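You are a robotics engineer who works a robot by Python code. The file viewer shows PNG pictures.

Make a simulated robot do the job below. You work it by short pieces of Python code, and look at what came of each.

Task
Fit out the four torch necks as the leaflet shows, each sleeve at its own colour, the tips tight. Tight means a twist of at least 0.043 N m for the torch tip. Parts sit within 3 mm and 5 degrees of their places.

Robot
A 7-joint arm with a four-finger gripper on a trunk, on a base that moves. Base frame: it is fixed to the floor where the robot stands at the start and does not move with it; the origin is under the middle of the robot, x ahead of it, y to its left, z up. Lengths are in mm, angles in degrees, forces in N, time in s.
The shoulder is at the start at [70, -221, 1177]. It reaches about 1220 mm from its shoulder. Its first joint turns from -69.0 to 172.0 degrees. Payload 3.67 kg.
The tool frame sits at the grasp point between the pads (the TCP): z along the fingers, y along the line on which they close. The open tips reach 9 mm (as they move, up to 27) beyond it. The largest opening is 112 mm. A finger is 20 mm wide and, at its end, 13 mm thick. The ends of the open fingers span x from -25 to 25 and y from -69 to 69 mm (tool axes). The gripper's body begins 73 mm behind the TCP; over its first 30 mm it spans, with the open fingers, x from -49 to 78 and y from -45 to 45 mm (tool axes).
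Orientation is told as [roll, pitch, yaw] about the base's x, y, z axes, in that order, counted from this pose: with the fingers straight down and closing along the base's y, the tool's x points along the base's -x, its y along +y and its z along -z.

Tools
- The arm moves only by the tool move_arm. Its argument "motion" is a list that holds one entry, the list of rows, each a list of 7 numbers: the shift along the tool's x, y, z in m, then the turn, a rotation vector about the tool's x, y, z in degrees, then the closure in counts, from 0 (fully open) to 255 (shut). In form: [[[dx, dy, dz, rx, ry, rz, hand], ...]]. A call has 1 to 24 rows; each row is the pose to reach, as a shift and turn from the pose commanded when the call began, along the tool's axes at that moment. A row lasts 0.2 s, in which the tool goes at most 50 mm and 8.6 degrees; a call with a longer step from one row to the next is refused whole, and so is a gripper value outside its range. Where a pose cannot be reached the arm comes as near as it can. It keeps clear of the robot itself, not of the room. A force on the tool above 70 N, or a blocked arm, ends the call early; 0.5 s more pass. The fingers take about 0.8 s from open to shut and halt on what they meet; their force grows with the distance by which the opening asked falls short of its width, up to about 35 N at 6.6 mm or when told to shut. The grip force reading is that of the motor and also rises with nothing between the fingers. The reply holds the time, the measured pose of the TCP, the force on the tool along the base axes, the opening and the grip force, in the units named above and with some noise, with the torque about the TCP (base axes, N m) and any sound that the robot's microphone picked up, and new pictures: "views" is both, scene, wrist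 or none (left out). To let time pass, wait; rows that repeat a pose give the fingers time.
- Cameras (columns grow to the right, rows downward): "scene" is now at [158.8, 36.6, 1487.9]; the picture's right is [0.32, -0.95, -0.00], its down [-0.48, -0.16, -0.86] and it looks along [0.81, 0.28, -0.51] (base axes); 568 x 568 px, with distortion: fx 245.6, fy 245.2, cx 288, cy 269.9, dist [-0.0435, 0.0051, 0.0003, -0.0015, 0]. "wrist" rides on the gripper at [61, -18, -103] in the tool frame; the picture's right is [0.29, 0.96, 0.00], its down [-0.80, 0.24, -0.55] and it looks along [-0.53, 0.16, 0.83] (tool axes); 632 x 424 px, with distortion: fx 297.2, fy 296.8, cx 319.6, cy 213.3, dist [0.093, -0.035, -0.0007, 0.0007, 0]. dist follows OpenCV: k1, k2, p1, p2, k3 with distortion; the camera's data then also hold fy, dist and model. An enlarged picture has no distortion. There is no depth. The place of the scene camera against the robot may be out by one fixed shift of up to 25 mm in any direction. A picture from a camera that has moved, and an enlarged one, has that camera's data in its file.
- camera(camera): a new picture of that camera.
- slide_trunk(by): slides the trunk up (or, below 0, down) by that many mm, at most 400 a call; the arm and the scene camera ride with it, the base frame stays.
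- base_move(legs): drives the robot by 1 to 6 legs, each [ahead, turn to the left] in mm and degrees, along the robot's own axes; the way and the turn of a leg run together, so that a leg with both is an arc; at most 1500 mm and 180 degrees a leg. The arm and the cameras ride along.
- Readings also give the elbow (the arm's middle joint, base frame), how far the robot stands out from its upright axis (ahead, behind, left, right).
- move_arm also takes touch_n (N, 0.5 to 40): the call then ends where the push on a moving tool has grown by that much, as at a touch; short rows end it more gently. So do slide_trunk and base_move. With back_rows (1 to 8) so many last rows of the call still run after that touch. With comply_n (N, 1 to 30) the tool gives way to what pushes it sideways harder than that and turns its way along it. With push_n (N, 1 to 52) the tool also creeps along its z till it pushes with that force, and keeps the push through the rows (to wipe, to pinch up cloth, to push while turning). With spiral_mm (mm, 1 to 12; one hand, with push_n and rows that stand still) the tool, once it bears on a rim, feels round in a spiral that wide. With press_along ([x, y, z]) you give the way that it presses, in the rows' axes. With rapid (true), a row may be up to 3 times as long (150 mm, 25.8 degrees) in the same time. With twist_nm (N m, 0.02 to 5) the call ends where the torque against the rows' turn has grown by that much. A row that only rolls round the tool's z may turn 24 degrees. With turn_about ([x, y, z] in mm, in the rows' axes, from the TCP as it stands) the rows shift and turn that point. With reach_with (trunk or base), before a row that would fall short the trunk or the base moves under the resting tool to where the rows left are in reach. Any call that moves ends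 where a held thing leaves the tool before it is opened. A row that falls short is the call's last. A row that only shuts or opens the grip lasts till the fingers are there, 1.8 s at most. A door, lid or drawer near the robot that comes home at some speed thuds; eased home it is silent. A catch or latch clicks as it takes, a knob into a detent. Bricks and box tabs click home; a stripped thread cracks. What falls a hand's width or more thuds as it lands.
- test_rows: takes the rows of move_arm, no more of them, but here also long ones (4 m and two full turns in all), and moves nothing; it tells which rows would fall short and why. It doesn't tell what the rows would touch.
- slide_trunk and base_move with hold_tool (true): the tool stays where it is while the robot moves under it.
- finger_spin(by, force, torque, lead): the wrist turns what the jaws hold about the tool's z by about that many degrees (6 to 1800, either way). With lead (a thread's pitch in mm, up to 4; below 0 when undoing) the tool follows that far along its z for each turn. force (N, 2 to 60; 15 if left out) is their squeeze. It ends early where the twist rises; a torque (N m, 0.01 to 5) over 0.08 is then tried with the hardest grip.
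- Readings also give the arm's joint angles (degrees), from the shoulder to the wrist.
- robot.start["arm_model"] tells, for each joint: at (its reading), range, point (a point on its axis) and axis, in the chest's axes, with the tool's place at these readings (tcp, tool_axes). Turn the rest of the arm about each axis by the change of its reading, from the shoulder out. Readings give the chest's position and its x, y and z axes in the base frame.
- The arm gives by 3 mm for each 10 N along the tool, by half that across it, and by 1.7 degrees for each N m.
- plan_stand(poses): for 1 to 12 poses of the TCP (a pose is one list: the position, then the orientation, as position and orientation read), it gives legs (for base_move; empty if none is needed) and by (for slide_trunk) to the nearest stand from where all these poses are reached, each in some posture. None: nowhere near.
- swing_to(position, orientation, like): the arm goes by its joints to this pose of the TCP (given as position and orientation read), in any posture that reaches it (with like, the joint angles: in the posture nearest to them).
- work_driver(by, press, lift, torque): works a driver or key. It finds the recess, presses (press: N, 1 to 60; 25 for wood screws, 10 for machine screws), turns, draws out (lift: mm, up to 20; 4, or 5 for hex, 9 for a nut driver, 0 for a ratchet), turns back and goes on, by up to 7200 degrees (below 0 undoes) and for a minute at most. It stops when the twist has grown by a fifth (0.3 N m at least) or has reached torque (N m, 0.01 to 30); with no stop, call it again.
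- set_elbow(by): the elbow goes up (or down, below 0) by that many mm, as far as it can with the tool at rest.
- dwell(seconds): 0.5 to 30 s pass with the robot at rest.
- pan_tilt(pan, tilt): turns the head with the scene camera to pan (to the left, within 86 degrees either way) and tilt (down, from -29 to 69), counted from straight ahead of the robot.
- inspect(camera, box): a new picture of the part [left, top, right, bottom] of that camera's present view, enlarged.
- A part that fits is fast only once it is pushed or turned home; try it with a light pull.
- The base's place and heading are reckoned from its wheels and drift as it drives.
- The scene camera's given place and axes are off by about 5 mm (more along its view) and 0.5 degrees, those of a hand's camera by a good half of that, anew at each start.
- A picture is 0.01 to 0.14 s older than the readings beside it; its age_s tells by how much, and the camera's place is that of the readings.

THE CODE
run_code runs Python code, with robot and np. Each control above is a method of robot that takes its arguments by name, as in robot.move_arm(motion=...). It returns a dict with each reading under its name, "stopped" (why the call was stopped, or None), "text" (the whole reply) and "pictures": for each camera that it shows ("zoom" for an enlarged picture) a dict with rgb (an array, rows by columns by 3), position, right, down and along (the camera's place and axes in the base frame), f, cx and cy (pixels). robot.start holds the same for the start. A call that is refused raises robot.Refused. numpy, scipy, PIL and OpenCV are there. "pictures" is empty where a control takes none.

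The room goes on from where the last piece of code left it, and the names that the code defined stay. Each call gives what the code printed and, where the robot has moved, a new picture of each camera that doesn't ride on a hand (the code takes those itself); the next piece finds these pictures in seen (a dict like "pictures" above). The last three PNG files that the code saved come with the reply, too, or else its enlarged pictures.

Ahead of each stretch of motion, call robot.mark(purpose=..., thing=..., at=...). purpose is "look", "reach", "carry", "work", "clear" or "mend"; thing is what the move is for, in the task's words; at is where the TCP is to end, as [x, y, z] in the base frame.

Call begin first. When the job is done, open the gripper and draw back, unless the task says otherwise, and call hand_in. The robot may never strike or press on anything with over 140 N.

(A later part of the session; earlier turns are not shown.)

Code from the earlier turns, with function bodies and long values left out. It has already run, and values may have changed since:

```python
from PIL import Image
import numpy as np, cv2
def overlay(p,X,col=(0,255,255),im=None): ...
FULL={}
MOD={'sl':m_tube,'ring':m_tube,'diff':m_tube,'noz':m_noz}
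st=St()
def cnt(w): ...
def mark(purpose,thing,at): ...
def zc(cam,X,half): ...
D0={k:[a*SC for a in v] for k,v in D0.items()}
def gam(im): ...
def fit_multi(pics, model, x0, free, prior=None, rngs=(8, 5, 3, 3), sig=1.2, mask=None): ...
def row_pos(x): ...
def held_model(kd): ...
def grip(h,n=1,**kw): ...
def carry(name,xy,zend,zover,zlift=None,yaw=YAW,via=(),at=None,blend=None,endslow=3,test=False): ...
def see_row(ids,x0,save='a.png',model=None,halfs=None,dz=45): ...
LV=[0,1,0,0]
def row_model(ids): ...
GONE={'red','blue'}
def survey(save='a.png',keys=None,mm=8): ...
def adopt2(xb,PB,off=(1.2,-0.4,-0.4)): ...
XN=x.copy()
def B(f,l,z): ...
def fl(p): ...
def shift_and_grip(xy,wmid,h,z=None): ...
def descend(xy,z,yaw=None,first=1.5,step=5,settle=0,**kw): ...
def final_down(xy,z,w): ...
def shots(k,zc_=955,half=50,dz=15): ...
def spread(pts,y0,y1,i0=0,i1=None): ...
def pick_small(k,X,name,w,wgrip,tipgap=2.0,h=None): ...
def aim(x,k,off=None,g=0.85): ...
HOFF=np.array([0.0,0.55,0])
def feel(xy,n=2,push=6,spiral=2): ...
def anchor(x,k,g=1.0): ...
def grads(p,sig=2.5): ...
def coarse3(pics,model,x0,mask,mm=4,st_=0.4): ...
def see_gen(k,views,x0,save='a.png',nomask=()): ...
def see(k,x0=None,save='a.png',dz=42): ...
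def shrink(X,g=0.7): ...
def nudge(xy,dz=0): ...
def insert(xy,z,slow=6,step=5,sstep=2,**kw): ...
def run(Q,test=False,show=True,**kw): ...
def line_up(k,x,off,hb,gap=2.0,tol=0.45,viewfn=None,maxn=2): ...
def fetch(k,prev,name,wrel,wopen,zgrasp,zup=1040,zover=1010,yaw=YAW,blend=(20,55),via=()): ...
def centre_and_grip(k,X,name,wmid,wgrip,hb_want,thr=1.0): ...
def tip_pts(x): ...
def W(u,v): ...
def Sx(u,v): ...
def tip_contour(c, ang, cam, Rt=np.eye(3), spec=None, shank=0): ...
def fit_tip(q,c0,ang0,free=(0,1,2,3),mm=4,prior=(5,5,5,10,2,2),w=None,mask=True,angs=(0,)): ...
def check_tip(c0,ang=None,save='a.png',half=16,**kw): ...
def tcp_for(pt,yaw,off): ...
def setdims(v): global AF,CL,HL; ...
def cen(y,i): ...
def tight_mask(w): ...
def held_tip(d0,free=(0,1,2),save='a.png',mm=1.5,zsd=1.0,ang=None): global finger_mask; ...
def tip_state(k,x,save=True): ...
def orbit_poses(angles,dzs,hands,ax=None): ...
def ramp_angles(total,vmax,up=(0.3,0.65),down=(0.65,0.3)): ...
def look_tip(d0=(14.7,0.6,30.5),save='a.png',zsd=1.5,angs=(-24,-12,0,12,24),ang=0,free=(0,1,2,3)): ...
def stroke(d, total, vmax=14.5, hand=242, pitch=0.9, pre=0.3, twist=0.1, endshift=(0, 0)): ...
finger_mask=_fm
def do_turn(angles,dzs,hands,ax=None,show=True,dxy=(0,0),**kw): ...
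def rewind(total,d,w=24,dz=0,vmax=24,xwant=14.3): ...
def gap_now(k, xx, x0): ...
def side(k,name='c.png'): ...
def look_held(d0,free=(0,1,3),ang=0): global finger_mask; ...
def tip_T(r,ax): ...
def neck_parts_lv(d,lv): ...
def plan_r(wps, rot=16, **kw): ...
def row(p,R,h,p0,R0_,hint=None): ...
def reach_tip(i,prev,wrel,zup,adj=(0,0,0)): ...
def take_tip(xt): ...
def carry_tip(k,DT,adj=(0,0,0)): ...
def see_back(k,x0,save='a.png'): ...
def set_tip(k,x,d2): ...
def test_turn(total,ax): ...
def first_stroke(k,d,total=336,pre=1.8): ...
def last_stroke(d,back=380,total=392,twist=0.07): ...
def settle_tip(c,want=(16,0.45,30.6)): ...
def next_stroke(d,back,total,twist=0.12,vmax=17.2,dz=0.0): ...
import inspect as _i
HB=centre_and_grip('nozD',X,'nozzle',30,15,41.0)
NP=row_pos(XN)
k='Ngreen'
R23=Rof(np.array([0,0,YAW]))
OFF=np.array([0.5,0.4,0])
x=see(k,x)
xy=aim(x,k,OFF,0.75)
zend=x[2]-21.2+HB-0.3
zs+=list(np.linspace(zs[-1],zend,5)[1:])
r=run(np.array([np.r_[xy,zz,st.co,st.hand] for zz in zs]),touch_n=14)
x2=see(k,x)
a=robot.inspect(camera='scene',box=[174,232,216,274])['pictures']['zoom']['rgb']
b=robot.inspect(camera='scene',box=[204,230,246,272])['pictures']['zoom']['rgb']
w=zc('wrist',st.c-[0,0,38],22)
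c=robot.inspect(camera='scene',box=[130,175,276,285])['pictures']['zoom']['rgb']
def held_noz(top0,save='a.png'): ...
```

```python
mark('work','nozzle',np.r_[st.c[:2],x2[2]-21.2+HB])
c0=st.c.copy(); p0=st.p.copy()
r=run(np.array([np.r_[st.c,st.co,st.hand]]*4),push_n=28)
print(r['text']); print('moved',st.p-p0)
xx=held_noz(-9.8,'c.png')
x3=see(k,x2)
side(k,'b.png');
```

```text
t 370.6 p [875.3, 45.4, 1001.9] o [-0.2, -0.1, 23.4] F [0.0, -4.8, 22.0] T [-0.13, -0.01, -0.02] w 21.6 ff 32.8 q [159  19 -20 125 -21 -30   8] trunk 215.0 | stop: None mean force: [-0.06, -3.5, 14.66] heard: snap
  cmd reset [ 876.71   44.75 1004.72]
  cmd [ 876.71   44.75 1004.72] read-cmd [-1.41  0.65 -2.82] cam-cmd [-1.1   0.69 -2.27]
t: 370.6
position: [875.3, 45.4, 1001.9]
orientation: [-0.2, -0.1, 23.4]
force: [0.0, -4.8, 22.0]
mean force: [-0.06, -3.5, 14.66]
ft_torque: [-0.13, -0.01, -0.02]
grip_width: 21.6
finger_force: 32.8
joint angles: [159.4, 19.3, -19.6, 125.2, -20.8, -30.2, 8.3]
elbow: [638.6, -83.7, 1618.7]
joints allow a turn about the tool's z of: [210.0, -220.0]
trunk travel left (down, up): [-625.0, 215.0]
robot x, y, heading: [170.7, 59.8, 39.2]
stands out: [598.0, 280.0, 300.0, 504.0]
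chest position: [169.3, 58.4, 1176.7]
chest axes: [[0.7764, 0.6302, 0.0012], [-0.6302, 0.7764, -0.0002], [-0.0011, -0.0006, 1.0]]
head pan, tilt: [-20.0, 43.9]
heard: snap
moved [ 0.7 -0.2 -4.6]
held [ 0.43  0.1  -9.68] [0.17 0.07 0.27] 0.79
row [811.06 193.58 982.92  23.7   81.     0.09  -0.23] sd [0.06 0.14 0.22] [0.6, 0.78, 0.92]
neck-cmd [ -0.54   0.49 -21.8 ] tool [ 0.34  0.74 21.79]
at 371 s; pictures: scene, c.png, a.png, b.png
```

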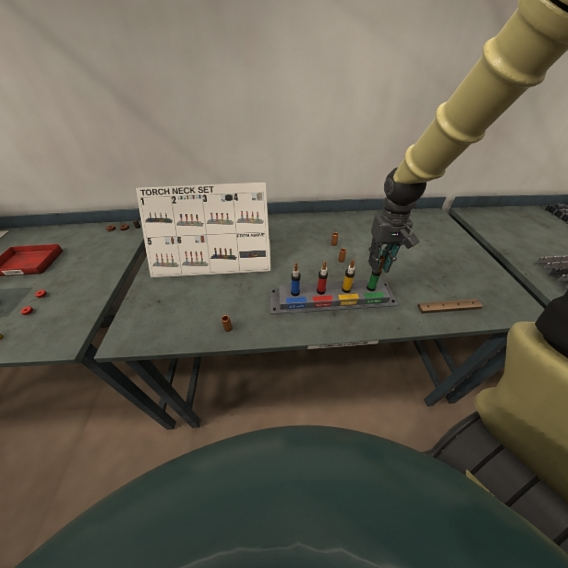

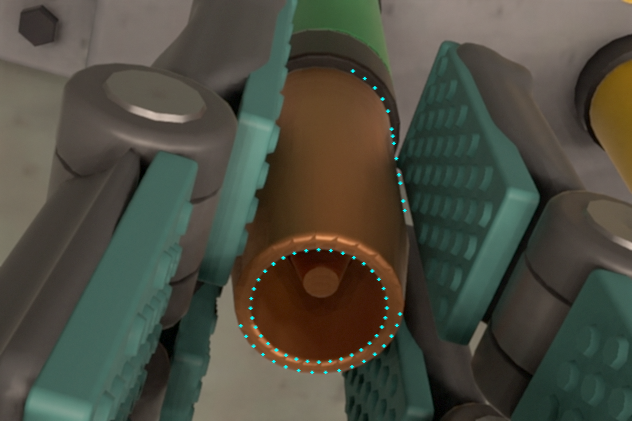

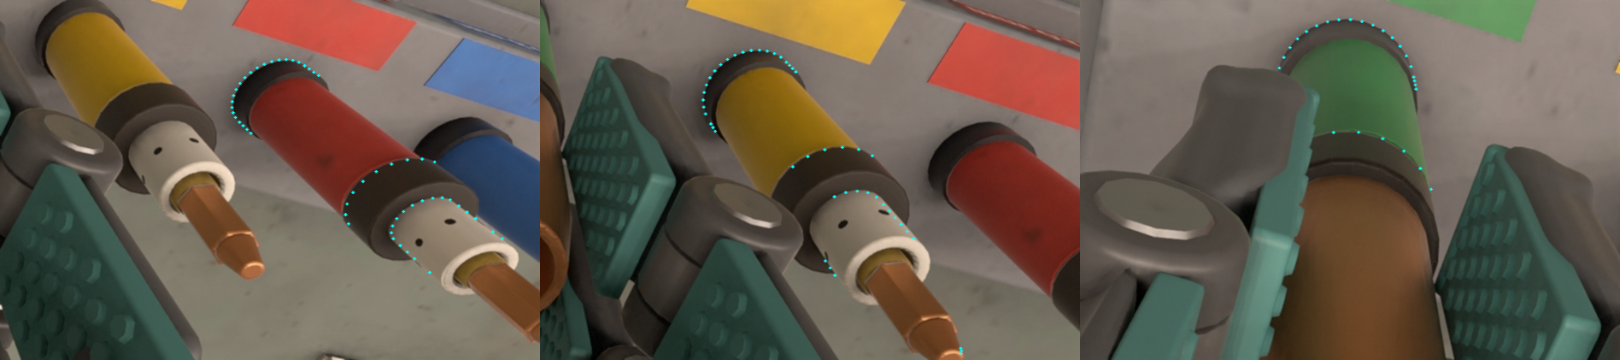

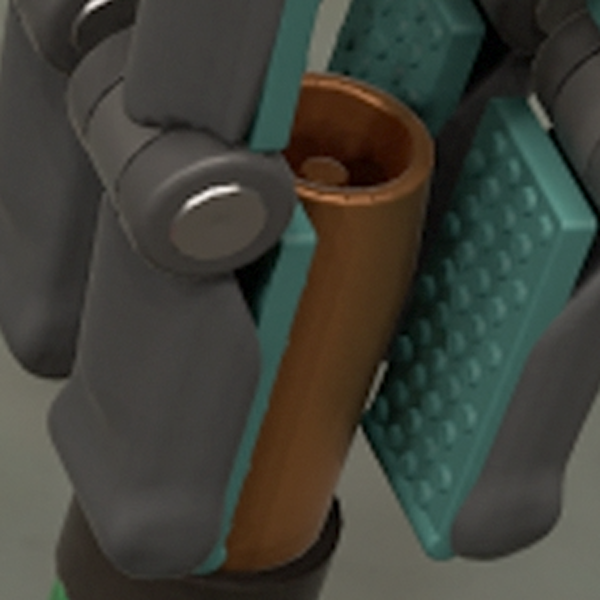

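```python
P=row_pos(XN)[k]
s=zc('scene',P+[0,0,-18],22); Image.fromarray(cv2.resize(gam(s['rgb'],)[134:434,134:434],(900,900),interpolation=cv2.INTER_CUBIC)).save('a.png')
w=zc('wrist',row_pos(x3)[k]+[0,0,-21]+st.R@np.array([8,4,0]),13); Image.fromarray(cv2.resize(gam(w['rgb']),(1264,848),interpolation=cv2.INTER_CUBIC)).save('b.png')
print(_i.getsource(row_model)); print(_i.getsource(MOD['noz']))
```

```text
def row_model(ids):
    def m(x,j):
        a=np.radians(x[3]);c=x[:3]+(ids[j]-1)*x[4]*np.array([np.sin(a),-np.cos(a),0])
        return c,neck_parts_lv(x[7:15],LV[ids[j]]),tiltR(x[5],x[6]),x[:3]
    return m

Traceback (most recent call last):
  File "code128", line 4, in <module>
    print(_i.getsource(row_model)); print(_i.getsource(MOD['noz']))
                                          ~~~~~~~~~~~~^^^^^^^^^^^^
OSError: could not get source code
at 371 s; pictures: a.png, b.png
```

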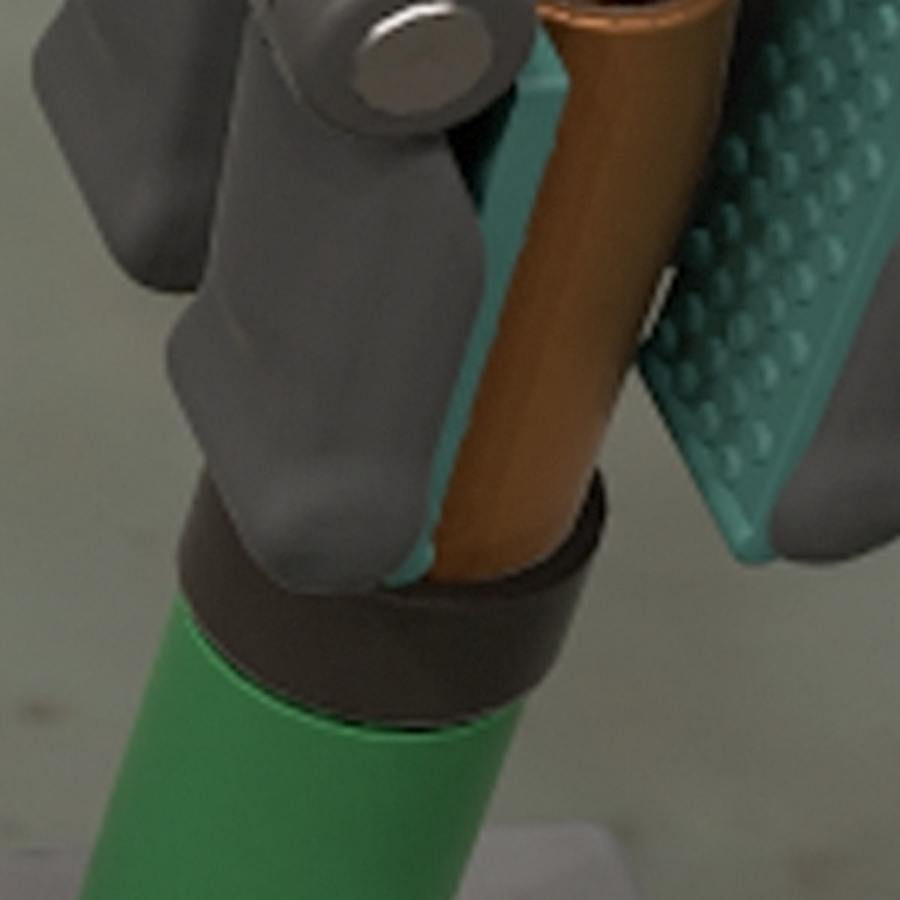

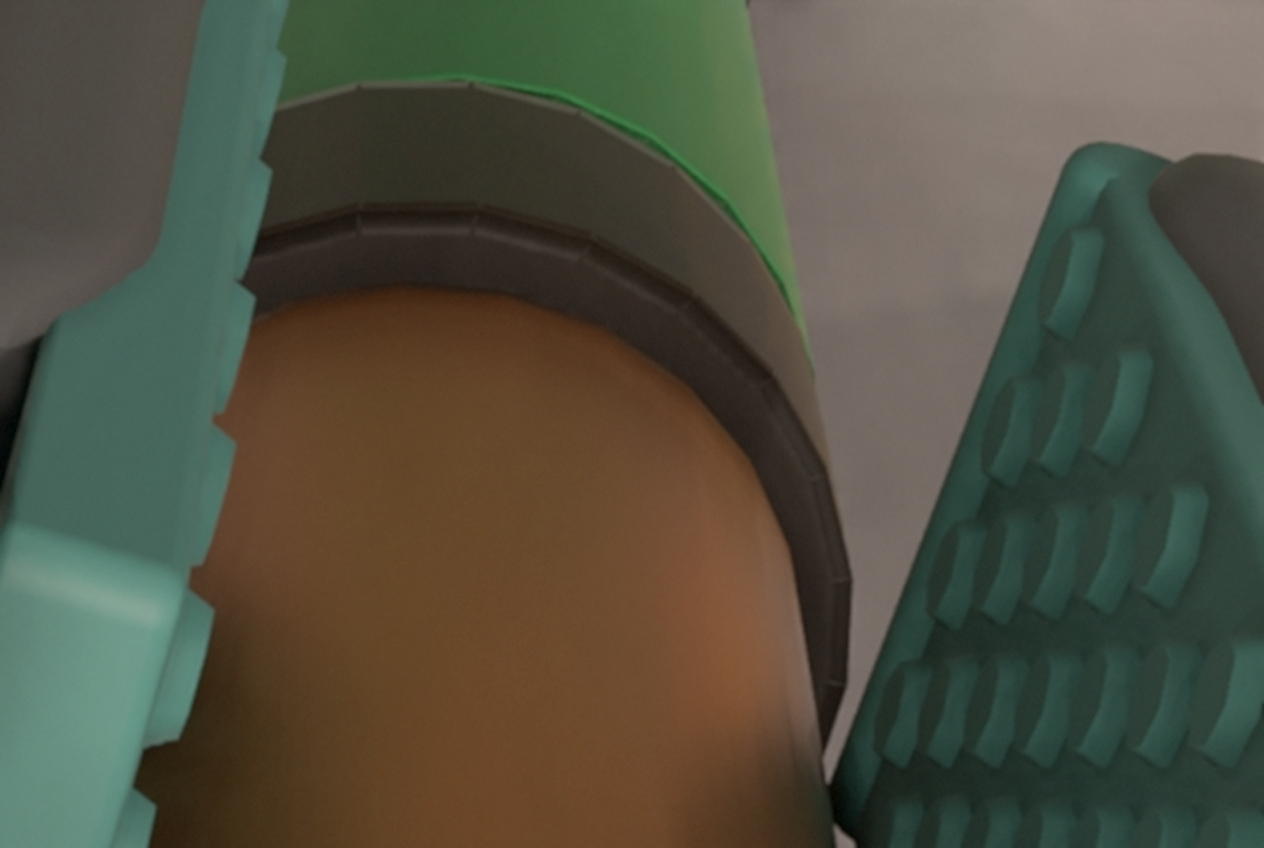

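```python
print(robot.camera(camera='wrist')['text'])
p0=st.p.copy()
mark('work','nozzle',st.c)
Q=np.array([np.r_[st.c+[0,0,dz],st.co,st.hand] for dz in (4,7.5,7.5)])
r=run(Q); print(r['text']); print(st.p-p0)
s=zc('scene',P+[0,0,-18],22); Image.fromarray(cv2.resize(gam(s['rgb'],)[134:434,134:434],(900,900),interpolation=cv2.INTER_CUBIC)).save('a.png')
```

```text
taken
t 371.2 p [875.3, 45.4, 1001.9] o [-0.2, -0.1, 23.4] F [2.3, -1.9, 1.7] T [-0.01, 0.01, 0.09] w 21.6 ff 33.2 q [160  19 -20 125 -21 -30   8] trunk 215.0 | stop: None
  cmd [ 876.71   44.75 1012.22] read-cmd [ -1.41   0.65 -10.32] cam-cmd [-1.1   0.69 -9.87]
t: 371.2
position: [875.3, 45.4, 1001.9]
orientation: [-0.2, -0.1, 23.4]
force: [2.3, -1.9, 1.7]
ft_torque: [-0.01, 0.01, 0.09]
grip_width: 21.6
finger_force: 33.2
joint angles: [159.7, 19.2, -19.7, 125.4, -20.7, -30.2, 8.3]
elbow: [635.4, -84.4, 1621.2]
joints allow a turn about the tool's z of: [200.0, -220.0]
trunk travel left (down, up): [-625.0, 215.0]
robot x, y, heading: [170.8, 59.9, 39.2]
stands out: [598.0, 280.0, 300.0, 505.0]
chest position: [171.8, 58.9, 1177.0]
chest axes: [[0.7762, 0.6305, -0.0001], [-0.6305, 0.7762, 0.0007], [0.0005, -0.0004, 1.0]]
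head pan, tilt: [-20.0, 43.9]
[0. 0. 0.]
at 371 s; pictures: scene, a.png
```

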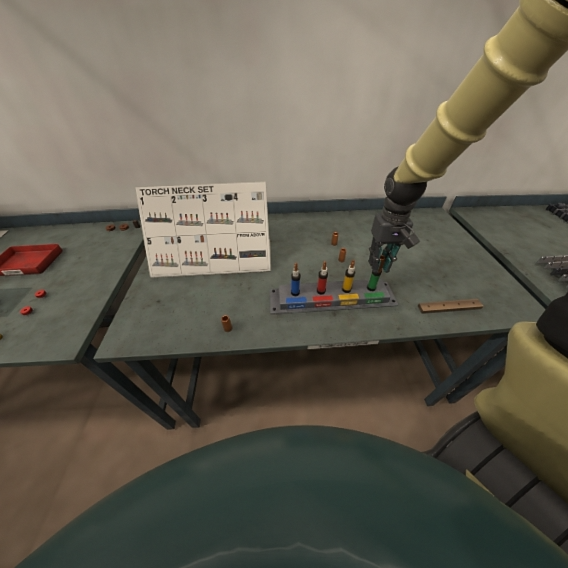

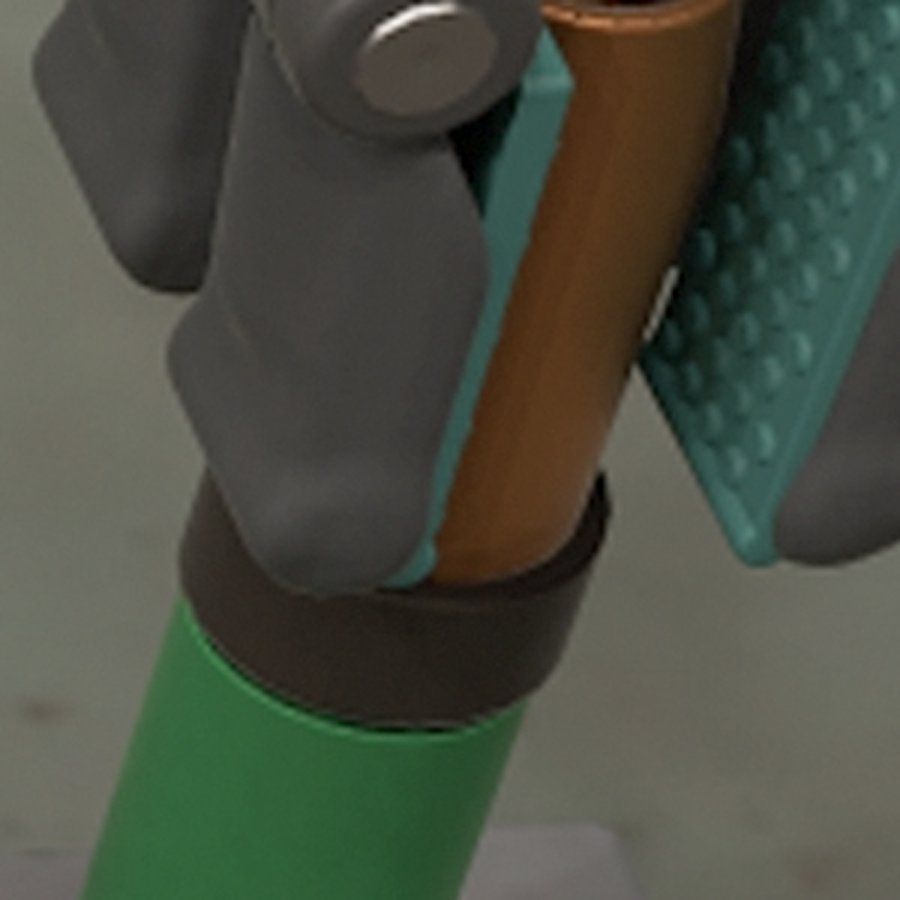

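```python
st.c[2]=1004.72-0.5
p0=st.p.copy()
Q=np.array([np.r_[st.c+[0,0,dz],st.co,st.hand] for dz in (2.2,2.2)])
r=run(Q); print(st.p-p0)
x4=see(k,x3,save=None)
```

```text
t 371.7 p [875.3, 45.4, 1001.9] o [-0.2, 0.0, 23.5] F [1.9, -1.1, -4.3] T [-0.12, -0.12, 0.01] w 21.6 ff 33.6 q [160  19 -20 126 -21 -30   8] trunk 215.0 | stop: None
  cmd [ 876.71   44.75 1006.42] read-cmd [-1.41  0.65 -4.52] cam-cmd [-1.24  0.71 -4.18]
[0. 0. 0.]
row [810.75 193.44 984.59  23.8   81.     0.06  -0.16] sd [0.06 0.14 0.21] [0.57, 0.78, 0.92]
neck-cmd [ -0.59   0.46 -21.83] tool [ 0.35  0.74 21.83]
at 372 s; pictures: scene, 1038_zoom.png, 1039_zoom.png, 1040_zoom.png
```

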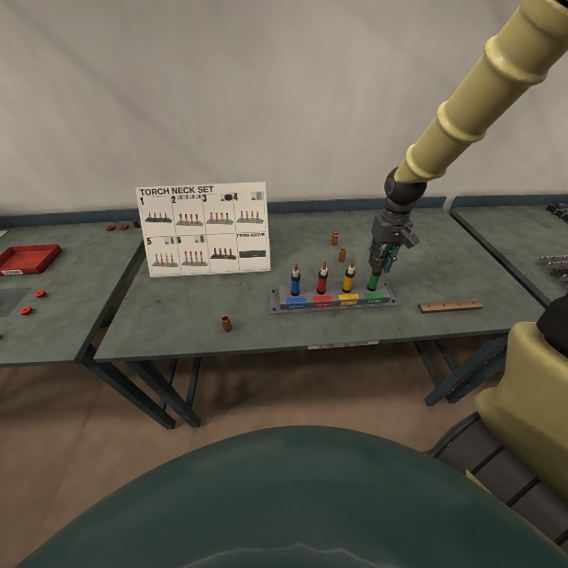

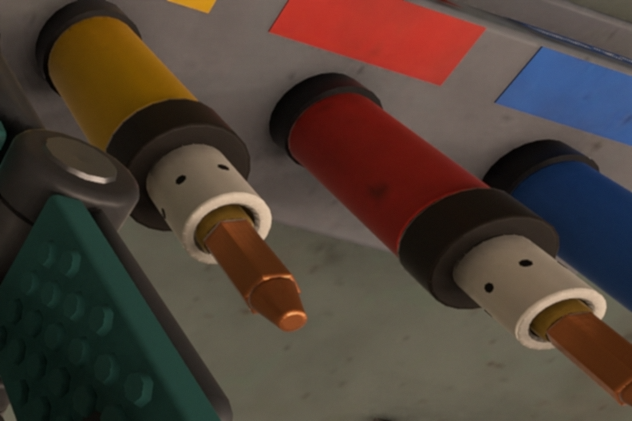

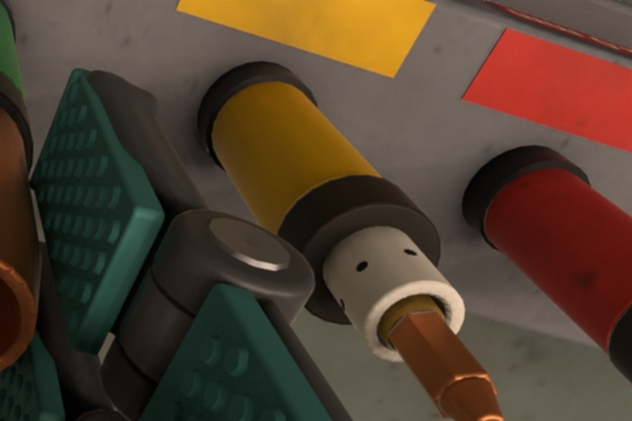

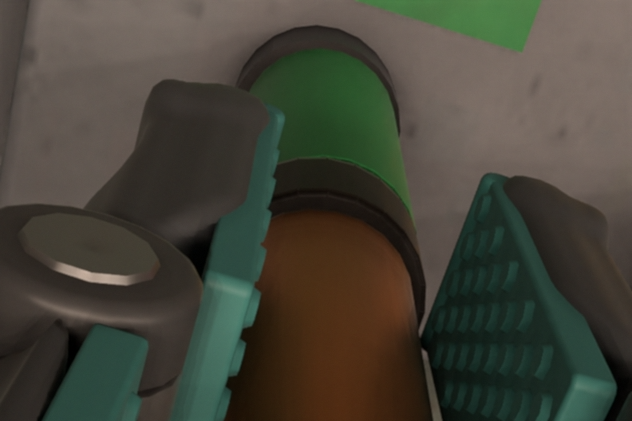

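```python
st.c=st.c+np.array([-1.2,-0.8,-0.5]); FULL.clear()
LV[3]=5
X=fetch('nozA','nozzle','nozzle',36,42,891.0,zup=1062,zover=1000,blend=(22,60))
```

```text
test: every row is in reach
t 373.9 p [875.3, 45.1, 1001.5] o [-0.2, 0.0, 23.5] F [0.2, -0.2, 0.0] T [-0.02, -0.02, 0.02] w 35.4 ff 0.1 q [160  19 -20 126 -21 -30   8] trunk 215.0 | stop: None mean force: [0.58, -0.15, -0.12]
t 376.2 p [1016.0, 162.5, 885.3] o [0.2, 0.5, 23.5] F [0.0, 0.2, -0.8] T [-0.01, 0.03, 0.02] w 41.7 ff 0.1 q [135  21  -8 100 -16 -33   9] trunk 215.0 | stop: None
  cmd [1017.51  160.96  891.  ] read-cmd [-1.51  1.54 -5.7 ] cam-cmd [-0.15  3.3  -5.86]
nozA [1017.64  159.2   904.94] tilt [0. 0.] sd [0.09 0.08 0.16] good 0.78 tool [  0.71  -1.62 -13.94] bottom z 854.2
at 376 s; pictures: scene, b.png
```

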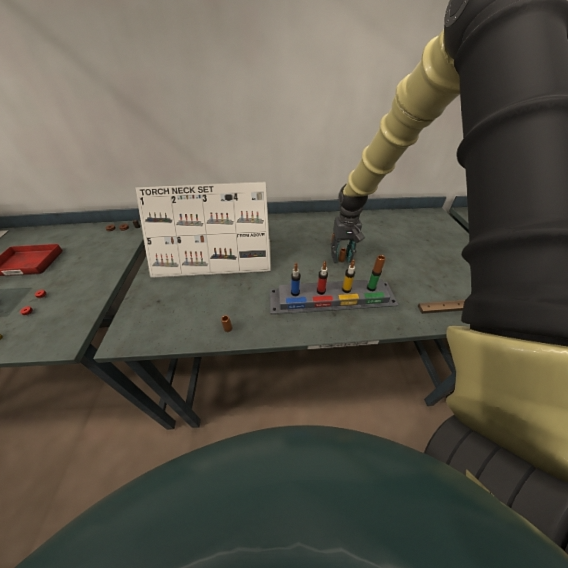

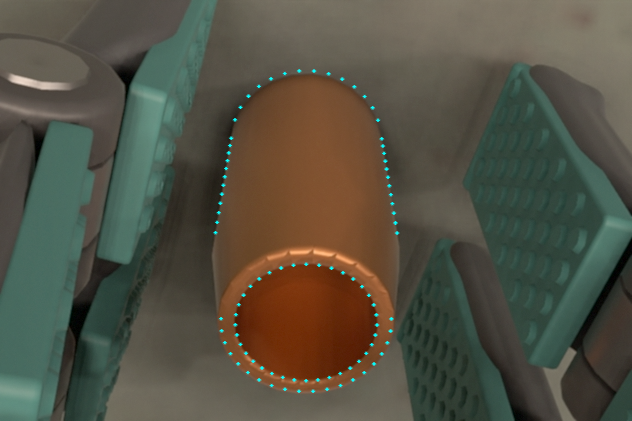

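```python
def take_noz(k,X,g=0.8):
    d=st.R.T@(X-st.c); xy=st.c[:2]+g*((X-st.R@HOFF)[:2]-st.c[:2]); z=st.c[2]
    mark('reach','nozzle',np.r_[xy,z])
    run(np.array([np.r_[xy,z,st.co,cnt(35)],np.r_[xy,z,st.co,cnt(28)],np.r_[xy,z,st.co,cnt(15)]]))
    GONE.add(k)
    xx=held_noz(d[2],'b.png'); return xx
xx=take_noz('nozA',X); HB=xx[2]+D0['noz'][2]; print(HB)
side('Ngreen','a.png');
```

```text
t 377.5 p [1017.5, 161.1, 886.0] o [0.3, 0.0, 24.0] F [-0.1, 0.4, -0.1] T [0.01, 0.0, -0.02] w 22.2 ff 33.8 q [135  21  -8 101 -16 -32   8] trunk 215.0 | stop: None mean force: [-0.01, 0.29, -0.22]
  cmd [1017.79  159.15  891.  ] read-cmd [-0.29  1.95 -5.  ] cam-cmd [ 0.56  2.26 -4.69]
held [  0.52   0.38 -14.45] [0.16 0.06 0.23] 0.75
36.294829547488675
at 377 s; pictures: scene, b.png, a.png
```

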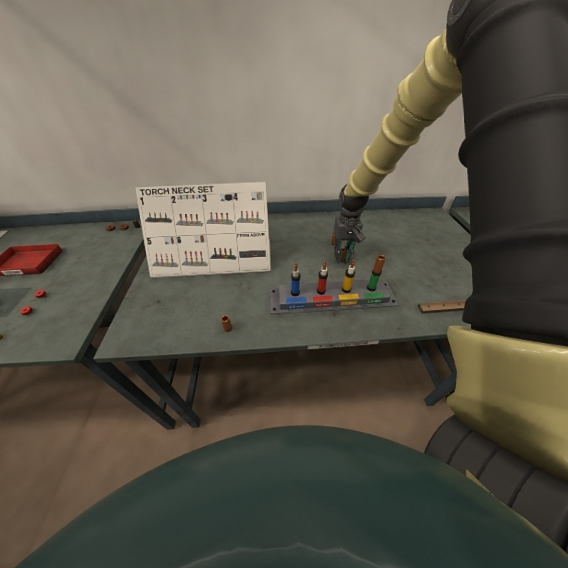

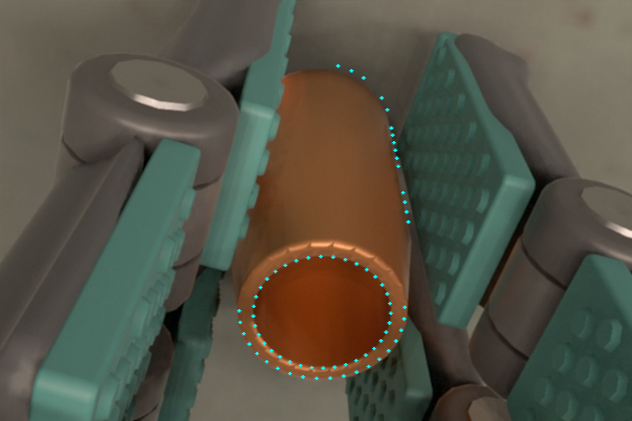

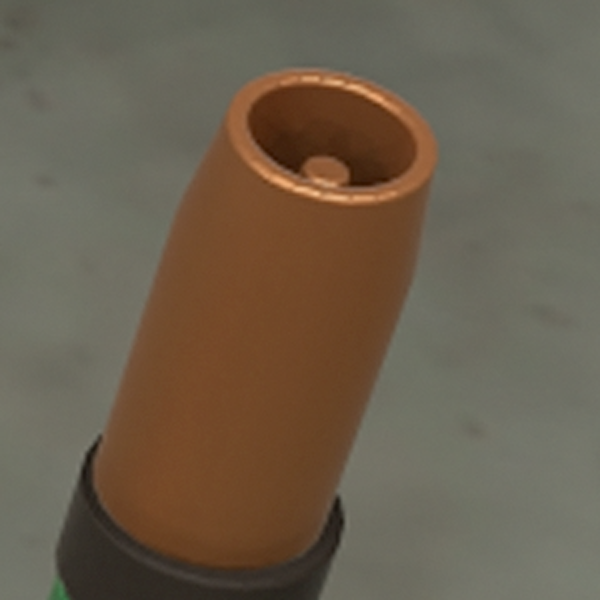

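```python
def held_tilt(top0,save='a.png',x0=(0.4,0.4)):
    h=D0['noz'][2]
    q=zc('wrist',st.c-[0,0,top0+h/2],30)
    X0=np.r_[st.c+st.R@np.array([x0[0],x0[1],top0]),0,0,D0['noz']]
    x,info,sd=fit_multi([q],held_model('noz'),X0,[0,1,2,3,4],rngs=(12,10,8,5,3,3),mask=finger_mask(st.r['grip_width'],False))
    c,parts,Rt,piv=held_model('noz')(x,0)
    top=c if piv is None else piv+Rt@(c-piv); bot=piv+Rt@(c-[0,0,h]-piv)
    print('top',st.R.T@(top-st.c),'bot',st.R.T@(bot-st.c),'tilt',x[3:5],'sd',sd[:5],info[0]['good'])
    if save: Image.fromarray(cv2.resize(gam(overlay(q,info[0]['X'][info[0]['w']>0.2])),(1264,848),interpolation=cv2.INTER_CUBIC)).save(save)
    return st.R.T@(top-st.c),st.R.T@(bot-st.c)
top,bot=held_tilt(-14.4)
```

```text
top [  0.27   0.48 -14.03] bot [-0.65  0.4  36.71] tilt [ 0.61 -0.86] sd [0.12 0.12 0.23 0.15 0.11] 0.84
at 377 s; pictures: a.png
```

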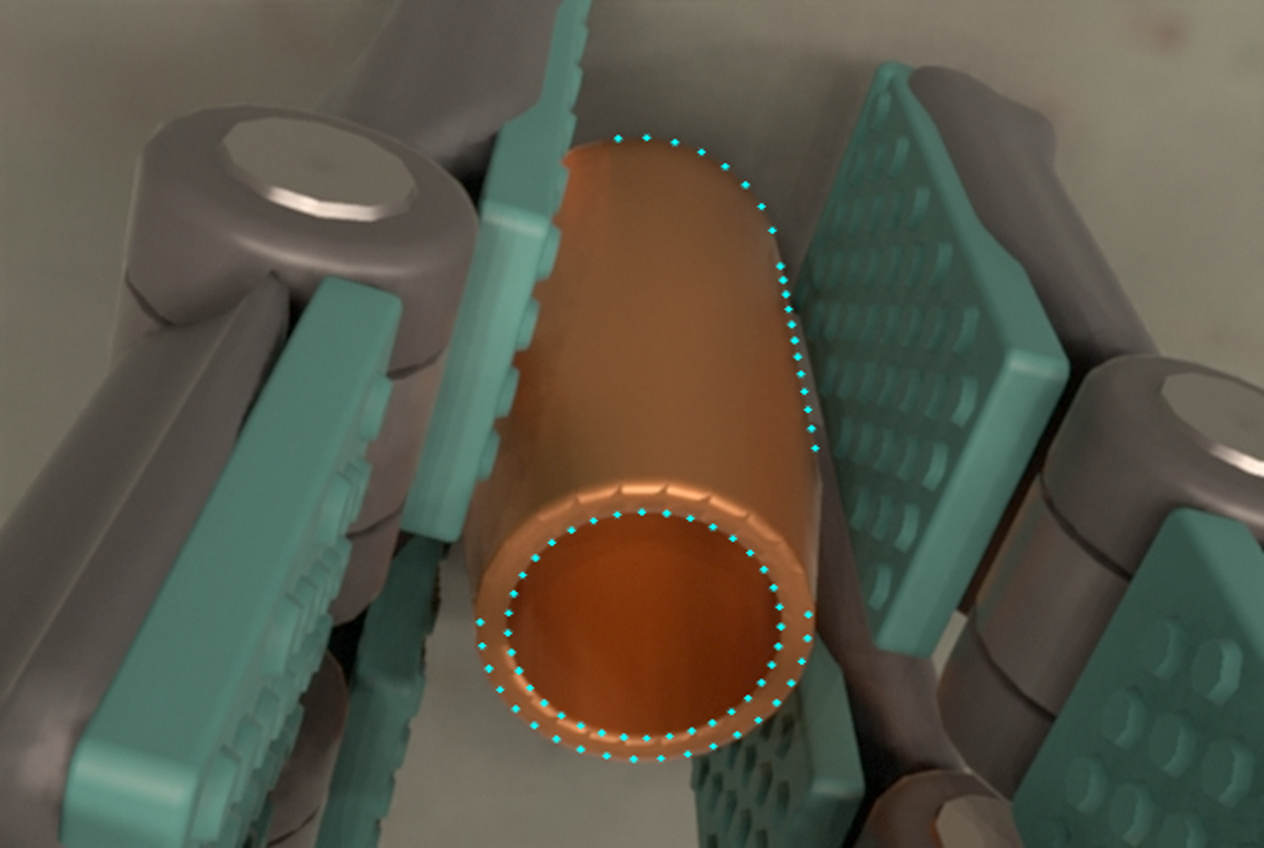

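```python
k='Nyellow'; OFF=np.array([-0.1,0.4,0]); TOP=-14.3; SEAT=21.8+(TOP+9.7)   # TCP above the neck top when seated
st.held=(0.2,12.5,TOP-1,HB+2.5)
xy=(NP[k]-R23@OFF)[:2]
zh=982.5+SEAT+18.6+7
r=carry('nozzle',xy,zh,1006.5+SEAT+21.2+24,zlift=1068,at=np.r_[xy,982.5+SEAT],blend=[70,20])
x=see(k)
side(k,'b.png');
```

```text
test: every row is in reach
t 379.8 p [841.4, 119.7, 1021.5] o [0.3, 0.2, 23.4] F [-0.5, 0.0, -0.9] T [0.0, 0.04, 0.0] w 22.2 ff 33.6 q [160  14 -12 126 -16 -31  13] trunk 215.0 | stop: None
  cmd [ 841.95  117.74 1025.3 ] read-cmd [-0.55  1.96 -3.8 ] cam-cmd [ 0.5   2.02 -2.41]
row [810.64 191.93 984.42  23.65  81.    -0.09   0.  ] sd [0.04 0.09 0.09] [0.8, 0.83, 0.8, 0.86]
neck-cmd [  1.18   0.   -40.88] tool [-1.22 -0.68 40.88]
at 380 s; pictures: scene, b.png
```

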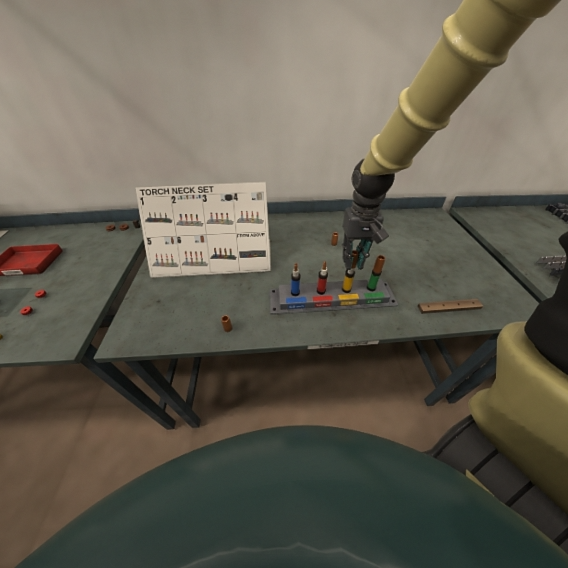

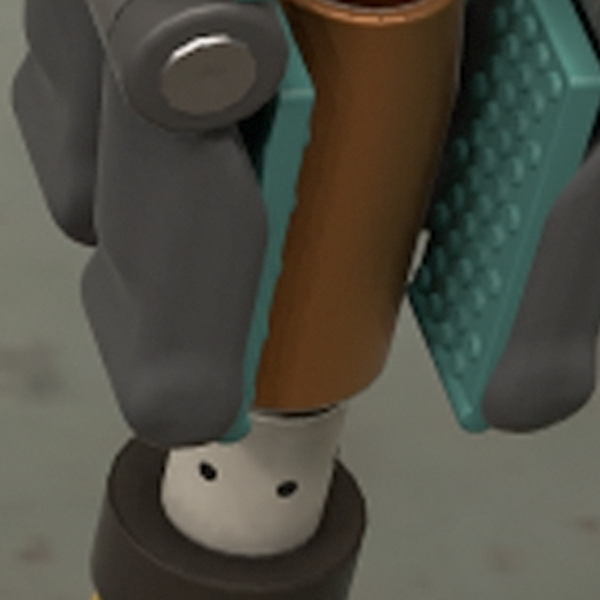

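```python
def slide_on(x,k,OFF,SEAT,g=0.75):
    xy=aim(x,k,OFF,g); zend=x[2]+SEAT+5.3
    zs=[st.c[2]-0.6,st.c[2]-1.8,st.c[2]-3.6,st.c[2]-6,st.c[2]-9]; zs+=list(np.linspace(zs[-1],zend,4)[1:])
    mark('carry','nozzle',np.r_[xy,x[2]+SEAT])
    r=run(np.array([np.r_[xy,zz,st.co,st.hand] for zz in zs]),touch_n=10)
    x2=see(k,x); d=st.R.T@(row_pos(x2)[k]-st.c); print('left to go',d[2]-SEAT)
    return r,x2,d[2]-SEAT
def press_home(x2,k,SEAT,n=4):
    mark('work','nozzle',np.r_[st.c[:2],x2[2]+SEAT]); p0=st.p.copy()
    r=run(np.array([np.r_[st.c,st.co,st.hand]]*n),push_n=28); print('moved',st.p-p0)
    x3=see(k,x2); d=st.R.T@(row_pos(x3)[k]-st.c); print('left to go',d[2]-SEAT)
    s=zc('scene',row_pos(XN)[k]+[0,0,-18],22); Image.fromarray(cv2.resize(gam(s['rgb'],)[134:434,134:434],(750,750),interpolation=cv2.INTER_CUBIC)).save('b.png')
    return r,x3
r,x2,left=slide_on(x,k,OFF,SEAT)
if left<8: r,x3=press_home(x2,k,SEAT)
```

```text
t 381.8 p [841.5, 118.3, 1004.8] o [0.2, 0.4, 23.3] F [-4.6, -2.1, 3.6] T [-0.04, 0.08, 0.02] w 22.2 ff 33.6 q [158  14 -12 127 -16 -30  13] trunk 215.0 | stop: None
  cmd [ 842.89  117.43 1006.92] read-cmd [-1.39  0.87 -2.12] cam-cmd [-1.02  1.13 -0.87]
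row [811.04 193.05 982.35  23.5   81.    -0.2   -0.09] sd [0.06 0.15 0.14] [0.8, 0.77, 0.8, 0.86]
neck-cmd [  0.46   1.34 -24.57] tool [-1.12  0.97 24.57]
left to go 7.365061481529082
t 382.8 p [841.7, 118.4, 998.2] o [0.4, 0.1, 23.5] F [-3.5, -1.9, 18.3] T [-0.01, 0.1, 0.01] w 22.2 ff 34.0 q [157  14 -12 127 -16 -28  13] trunk 215.0 | stop: None mean force: [-3.38, -1.62, 11.74] heard: snap
  cmd reset [842.54 117.14 999.66]
  cmd [842.54 117.14 999.66] read-cmd [-0.84  1.26 -1.46] cam-cmd [-1.57  0.74 -1.53]
moved [ 0.2  0.1 -6.6]
row [810.72 192.47 983.12  23.7   81.     0.11  -0.04] sd [0.08 0.17 0.12] [0.8, 0.89, 0.84, 0.86]
neck-cmd [  0.74   1.16 -16.54] tool [-1.17  0.66 16.54]
left to go -0.6599072983590588
at 383 s; pictures: scene, b.png
```

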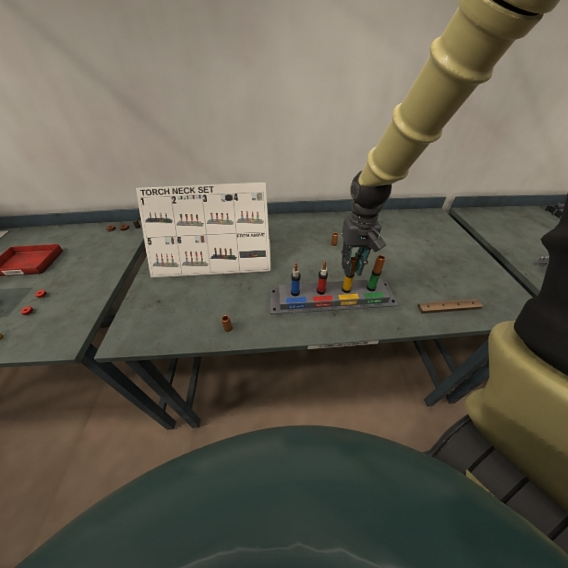

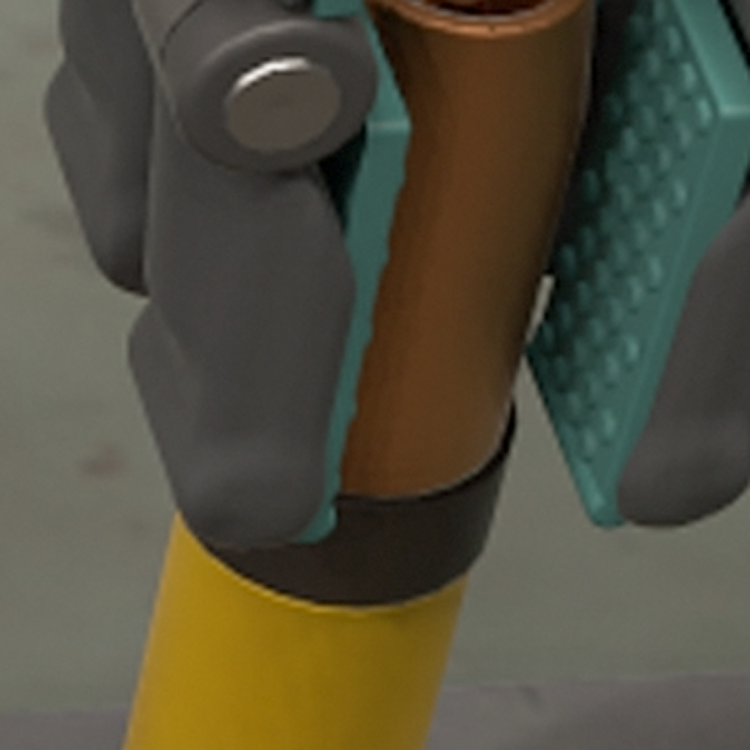

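```python
def ease_pull(r):
    F=r['force'][2]; up=F/2.72; p0=st.p.copy()
    st.c[2]-=up       # the real command lies this far under the tool
    mark('work','nozzle',st.c+[0,0,up])
    r2=run(np.array([np.r_[st.c+[0,0,dz],st.co,st.hand] for dz in (up*0.7,up+1.5)])); print('moved',st.p-p0)
    return r2,np.linalg.norm(st.p-p0)
r2,mv=ease_pull(r)
ok=mv<0.8 and r2['force'][2]<-1.5
print(ok)
if ok:
    st.c=st.c+0.7*(row_pos(XN)[k]-row_pos(x3)[k]); FULL.clear(); LV[2]=5
    X=fetch('nozB','nozzle','nozzle',36,42,894.0,zup=1062,zover=1000,blend=(22,70))
    side(k,'a.png')
```

```text
t 383.4 p [841.8, 118.4, 998.2] o [0.3, 0.2, 23.4] F [-3.5, -2.5, -2.6] T [-0.03, 0.03, 0.02] w 22.2 ff 33.6 q [157  14 -12 127 -16 -29  13] trunk 215.0 | stop: None
  cmd [ 842.54  117.14 1001.16] read-cmd [-0.74  1.26 -2.96] cam-cmd [-0.39  0.92 -2.57]
moved [0.1 0.  0. ]
True
test: every row is in reach
t 385.2 p [841.8, 118.3, 998.6] o [0.3, 0.1, 23.4] F [-0.1, 0.2, -0.3] T [-0.04, 0.02, -0.01] w 36.1 ff 0.1 q [157  14 -12 127 -16 -29  13] trunk 215.0 | stop: None mean force: [-0.29, -0.43, 0.13]
t 387.8 p [1107.2, 208.5, 889.7] o [-0.1, 0.1, 23.9] F [-0.4, -0.4, -0.5] T [0.08, -0.03, -0.04] w 41.9 ff 0.1 q [127  21  -4  84 -13 -42   6] trunk 215.0 | stop: None
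  cmd [1105.75  207.03  894.  ] read-cmd [ 1.45  1.47 -4.3 ] cam-cmd [ 1.49  0.36 -2.93]
nozB [1105.32  206.56  903.94] tilt [0. 0.] sd [0.1  0.09 0.2 ] good 0.7 tool [ 0.6  -0.27 -9.94] bottom z 853.19
at 388 s; pictures: scene, b.png, a.png
```

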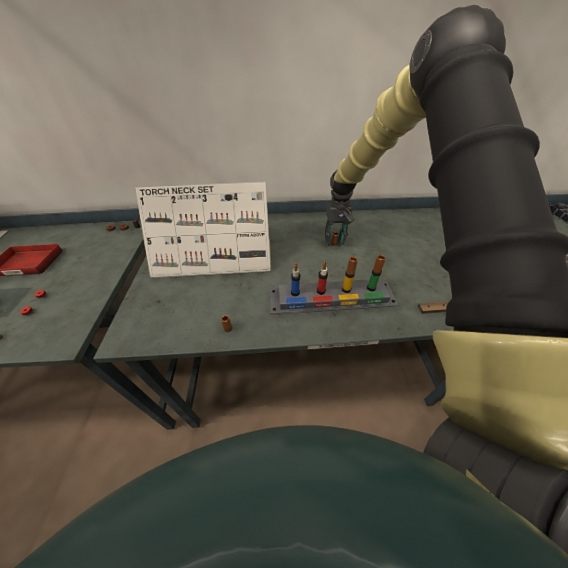

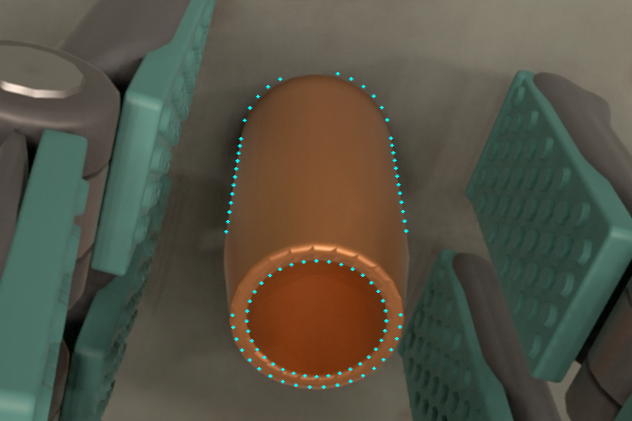

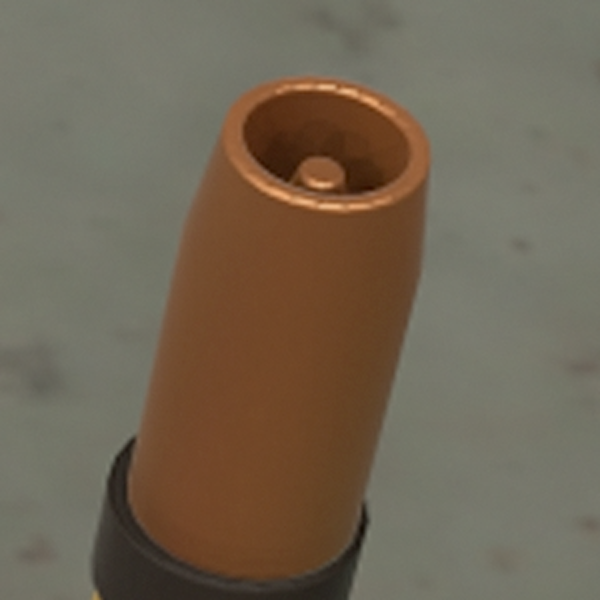

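```python
mark('reach','nozzle',st.c); grip(cnt(15)); GONE.add('nozB')
xx=held_noz(-9.9,'b.png'); top,bot=held_tilt(xx[2])
```

```text
t 388.3 p [1107.2, 207.7, 890.4] o [-0.1, 0.1, 23.9] F [0.1, -0.1, -0.2] T [0.05, 0.02, 0.01] w 22.0 ff 21.7 q [127  21  -4  84 -13 -43   6] trunk 215.0 | stop: None mean force: [0.07, -0.01, 0.17]
held [ 0.58  0.57 -8.9 ] [0.22 0.06 0.32] 0.63
top [  1.33   0.4  -10.15] bot [ 0.56  0.18 40.59] tilt [-0.   -0.85] sd [0.13 0.12 0.27 0.13 0.11] 0.75
at 388 s; pictures: scene, b.png, a.png
```

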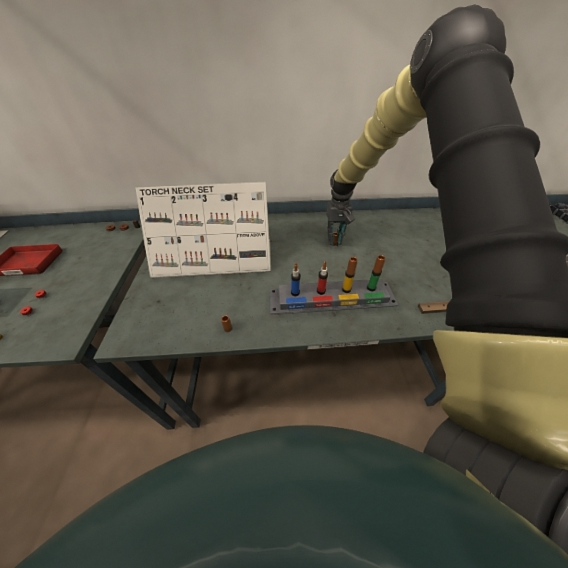

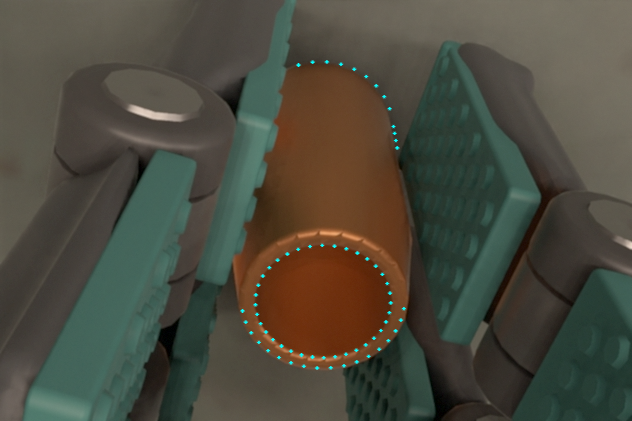

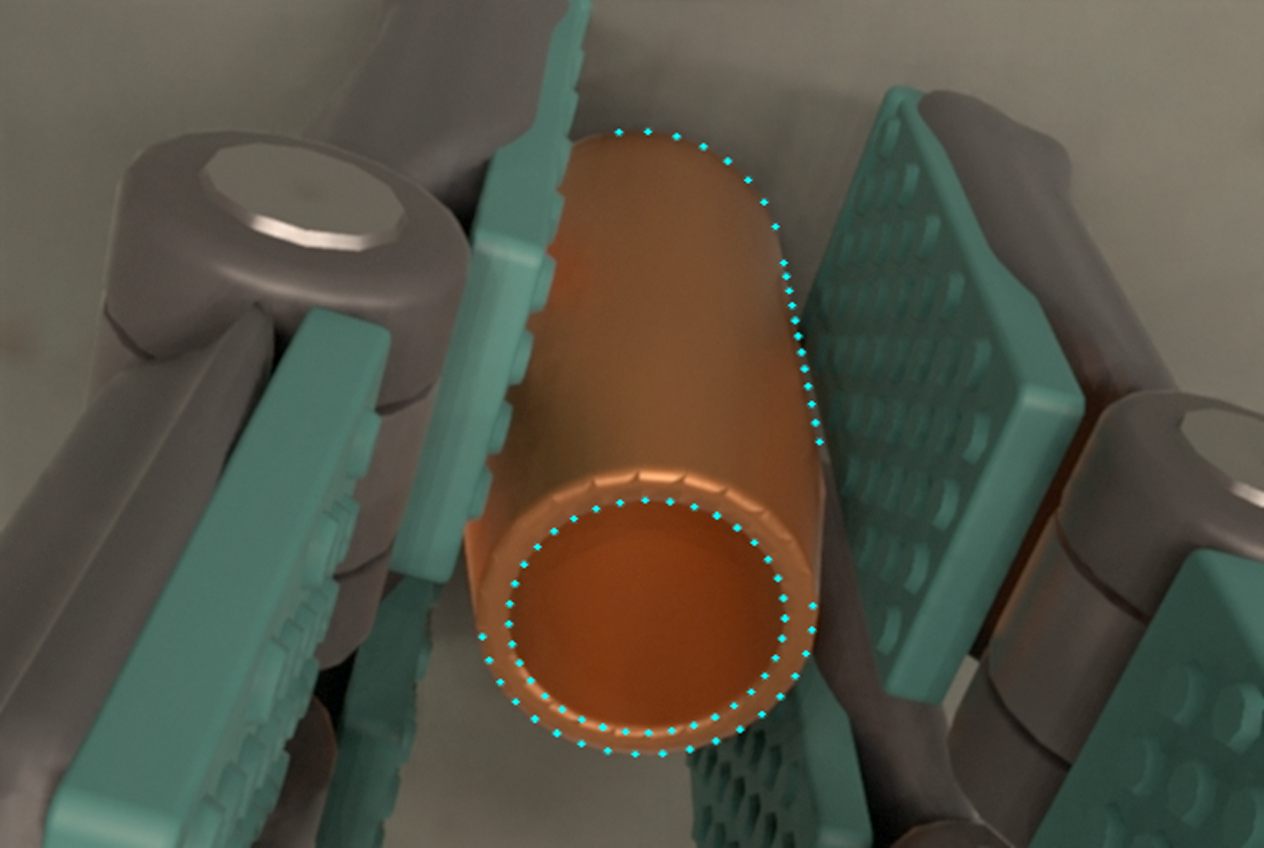

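```python
k='Nred'; OFF=np.array([0.3,0.55,0]); TOP=-9.6; SEAT=21.5+(TOP+9.7); HB=TOP+50.7
st.held=(0.5,12.5,TOP-1,HB+2.5)
xy=(NP[k]-R23@OFF)[:2]+[0.8,0.2]
zh=982.5+SEAT+18.6+7
r=carry('nozzle',xy,zh,1006.5+SEAT+21.2+24,zlift=1060,at=np.r_[xy,982.5+SEAT],blend=[90,20])
x=see(k)
side(k,'b.png');
```

```text
test: every row is in reach
t 391.4 p [809.5, 194.7, 1026.6] o [0.0, 0.0, 23.9] F [0.0, -0.2, -1.6] T [0.0, -0.02, 0.02] w 22.0 ff 34.1 q [158   8  -5 126 -11 -32  17] trunk 215.0 | stop: None
  cmd [ 810.6   192.12 1029.7 ] read-cmd [-1.1   2.58 -3.1 ] cam-cmd [ 0.04  3.11 -1.59]
row [810.4  191.09 982.89  23.64  81.    -0.17  -0.12] sd [0.06 0.15 0.12] [0.94, 0.82, 0.64]
neck-cmd [ -0.2   -1.03 -46.81] tool [ 0.6  -0.86 46.81]
at 391 s; pictures: scene, a.png, b.png
```

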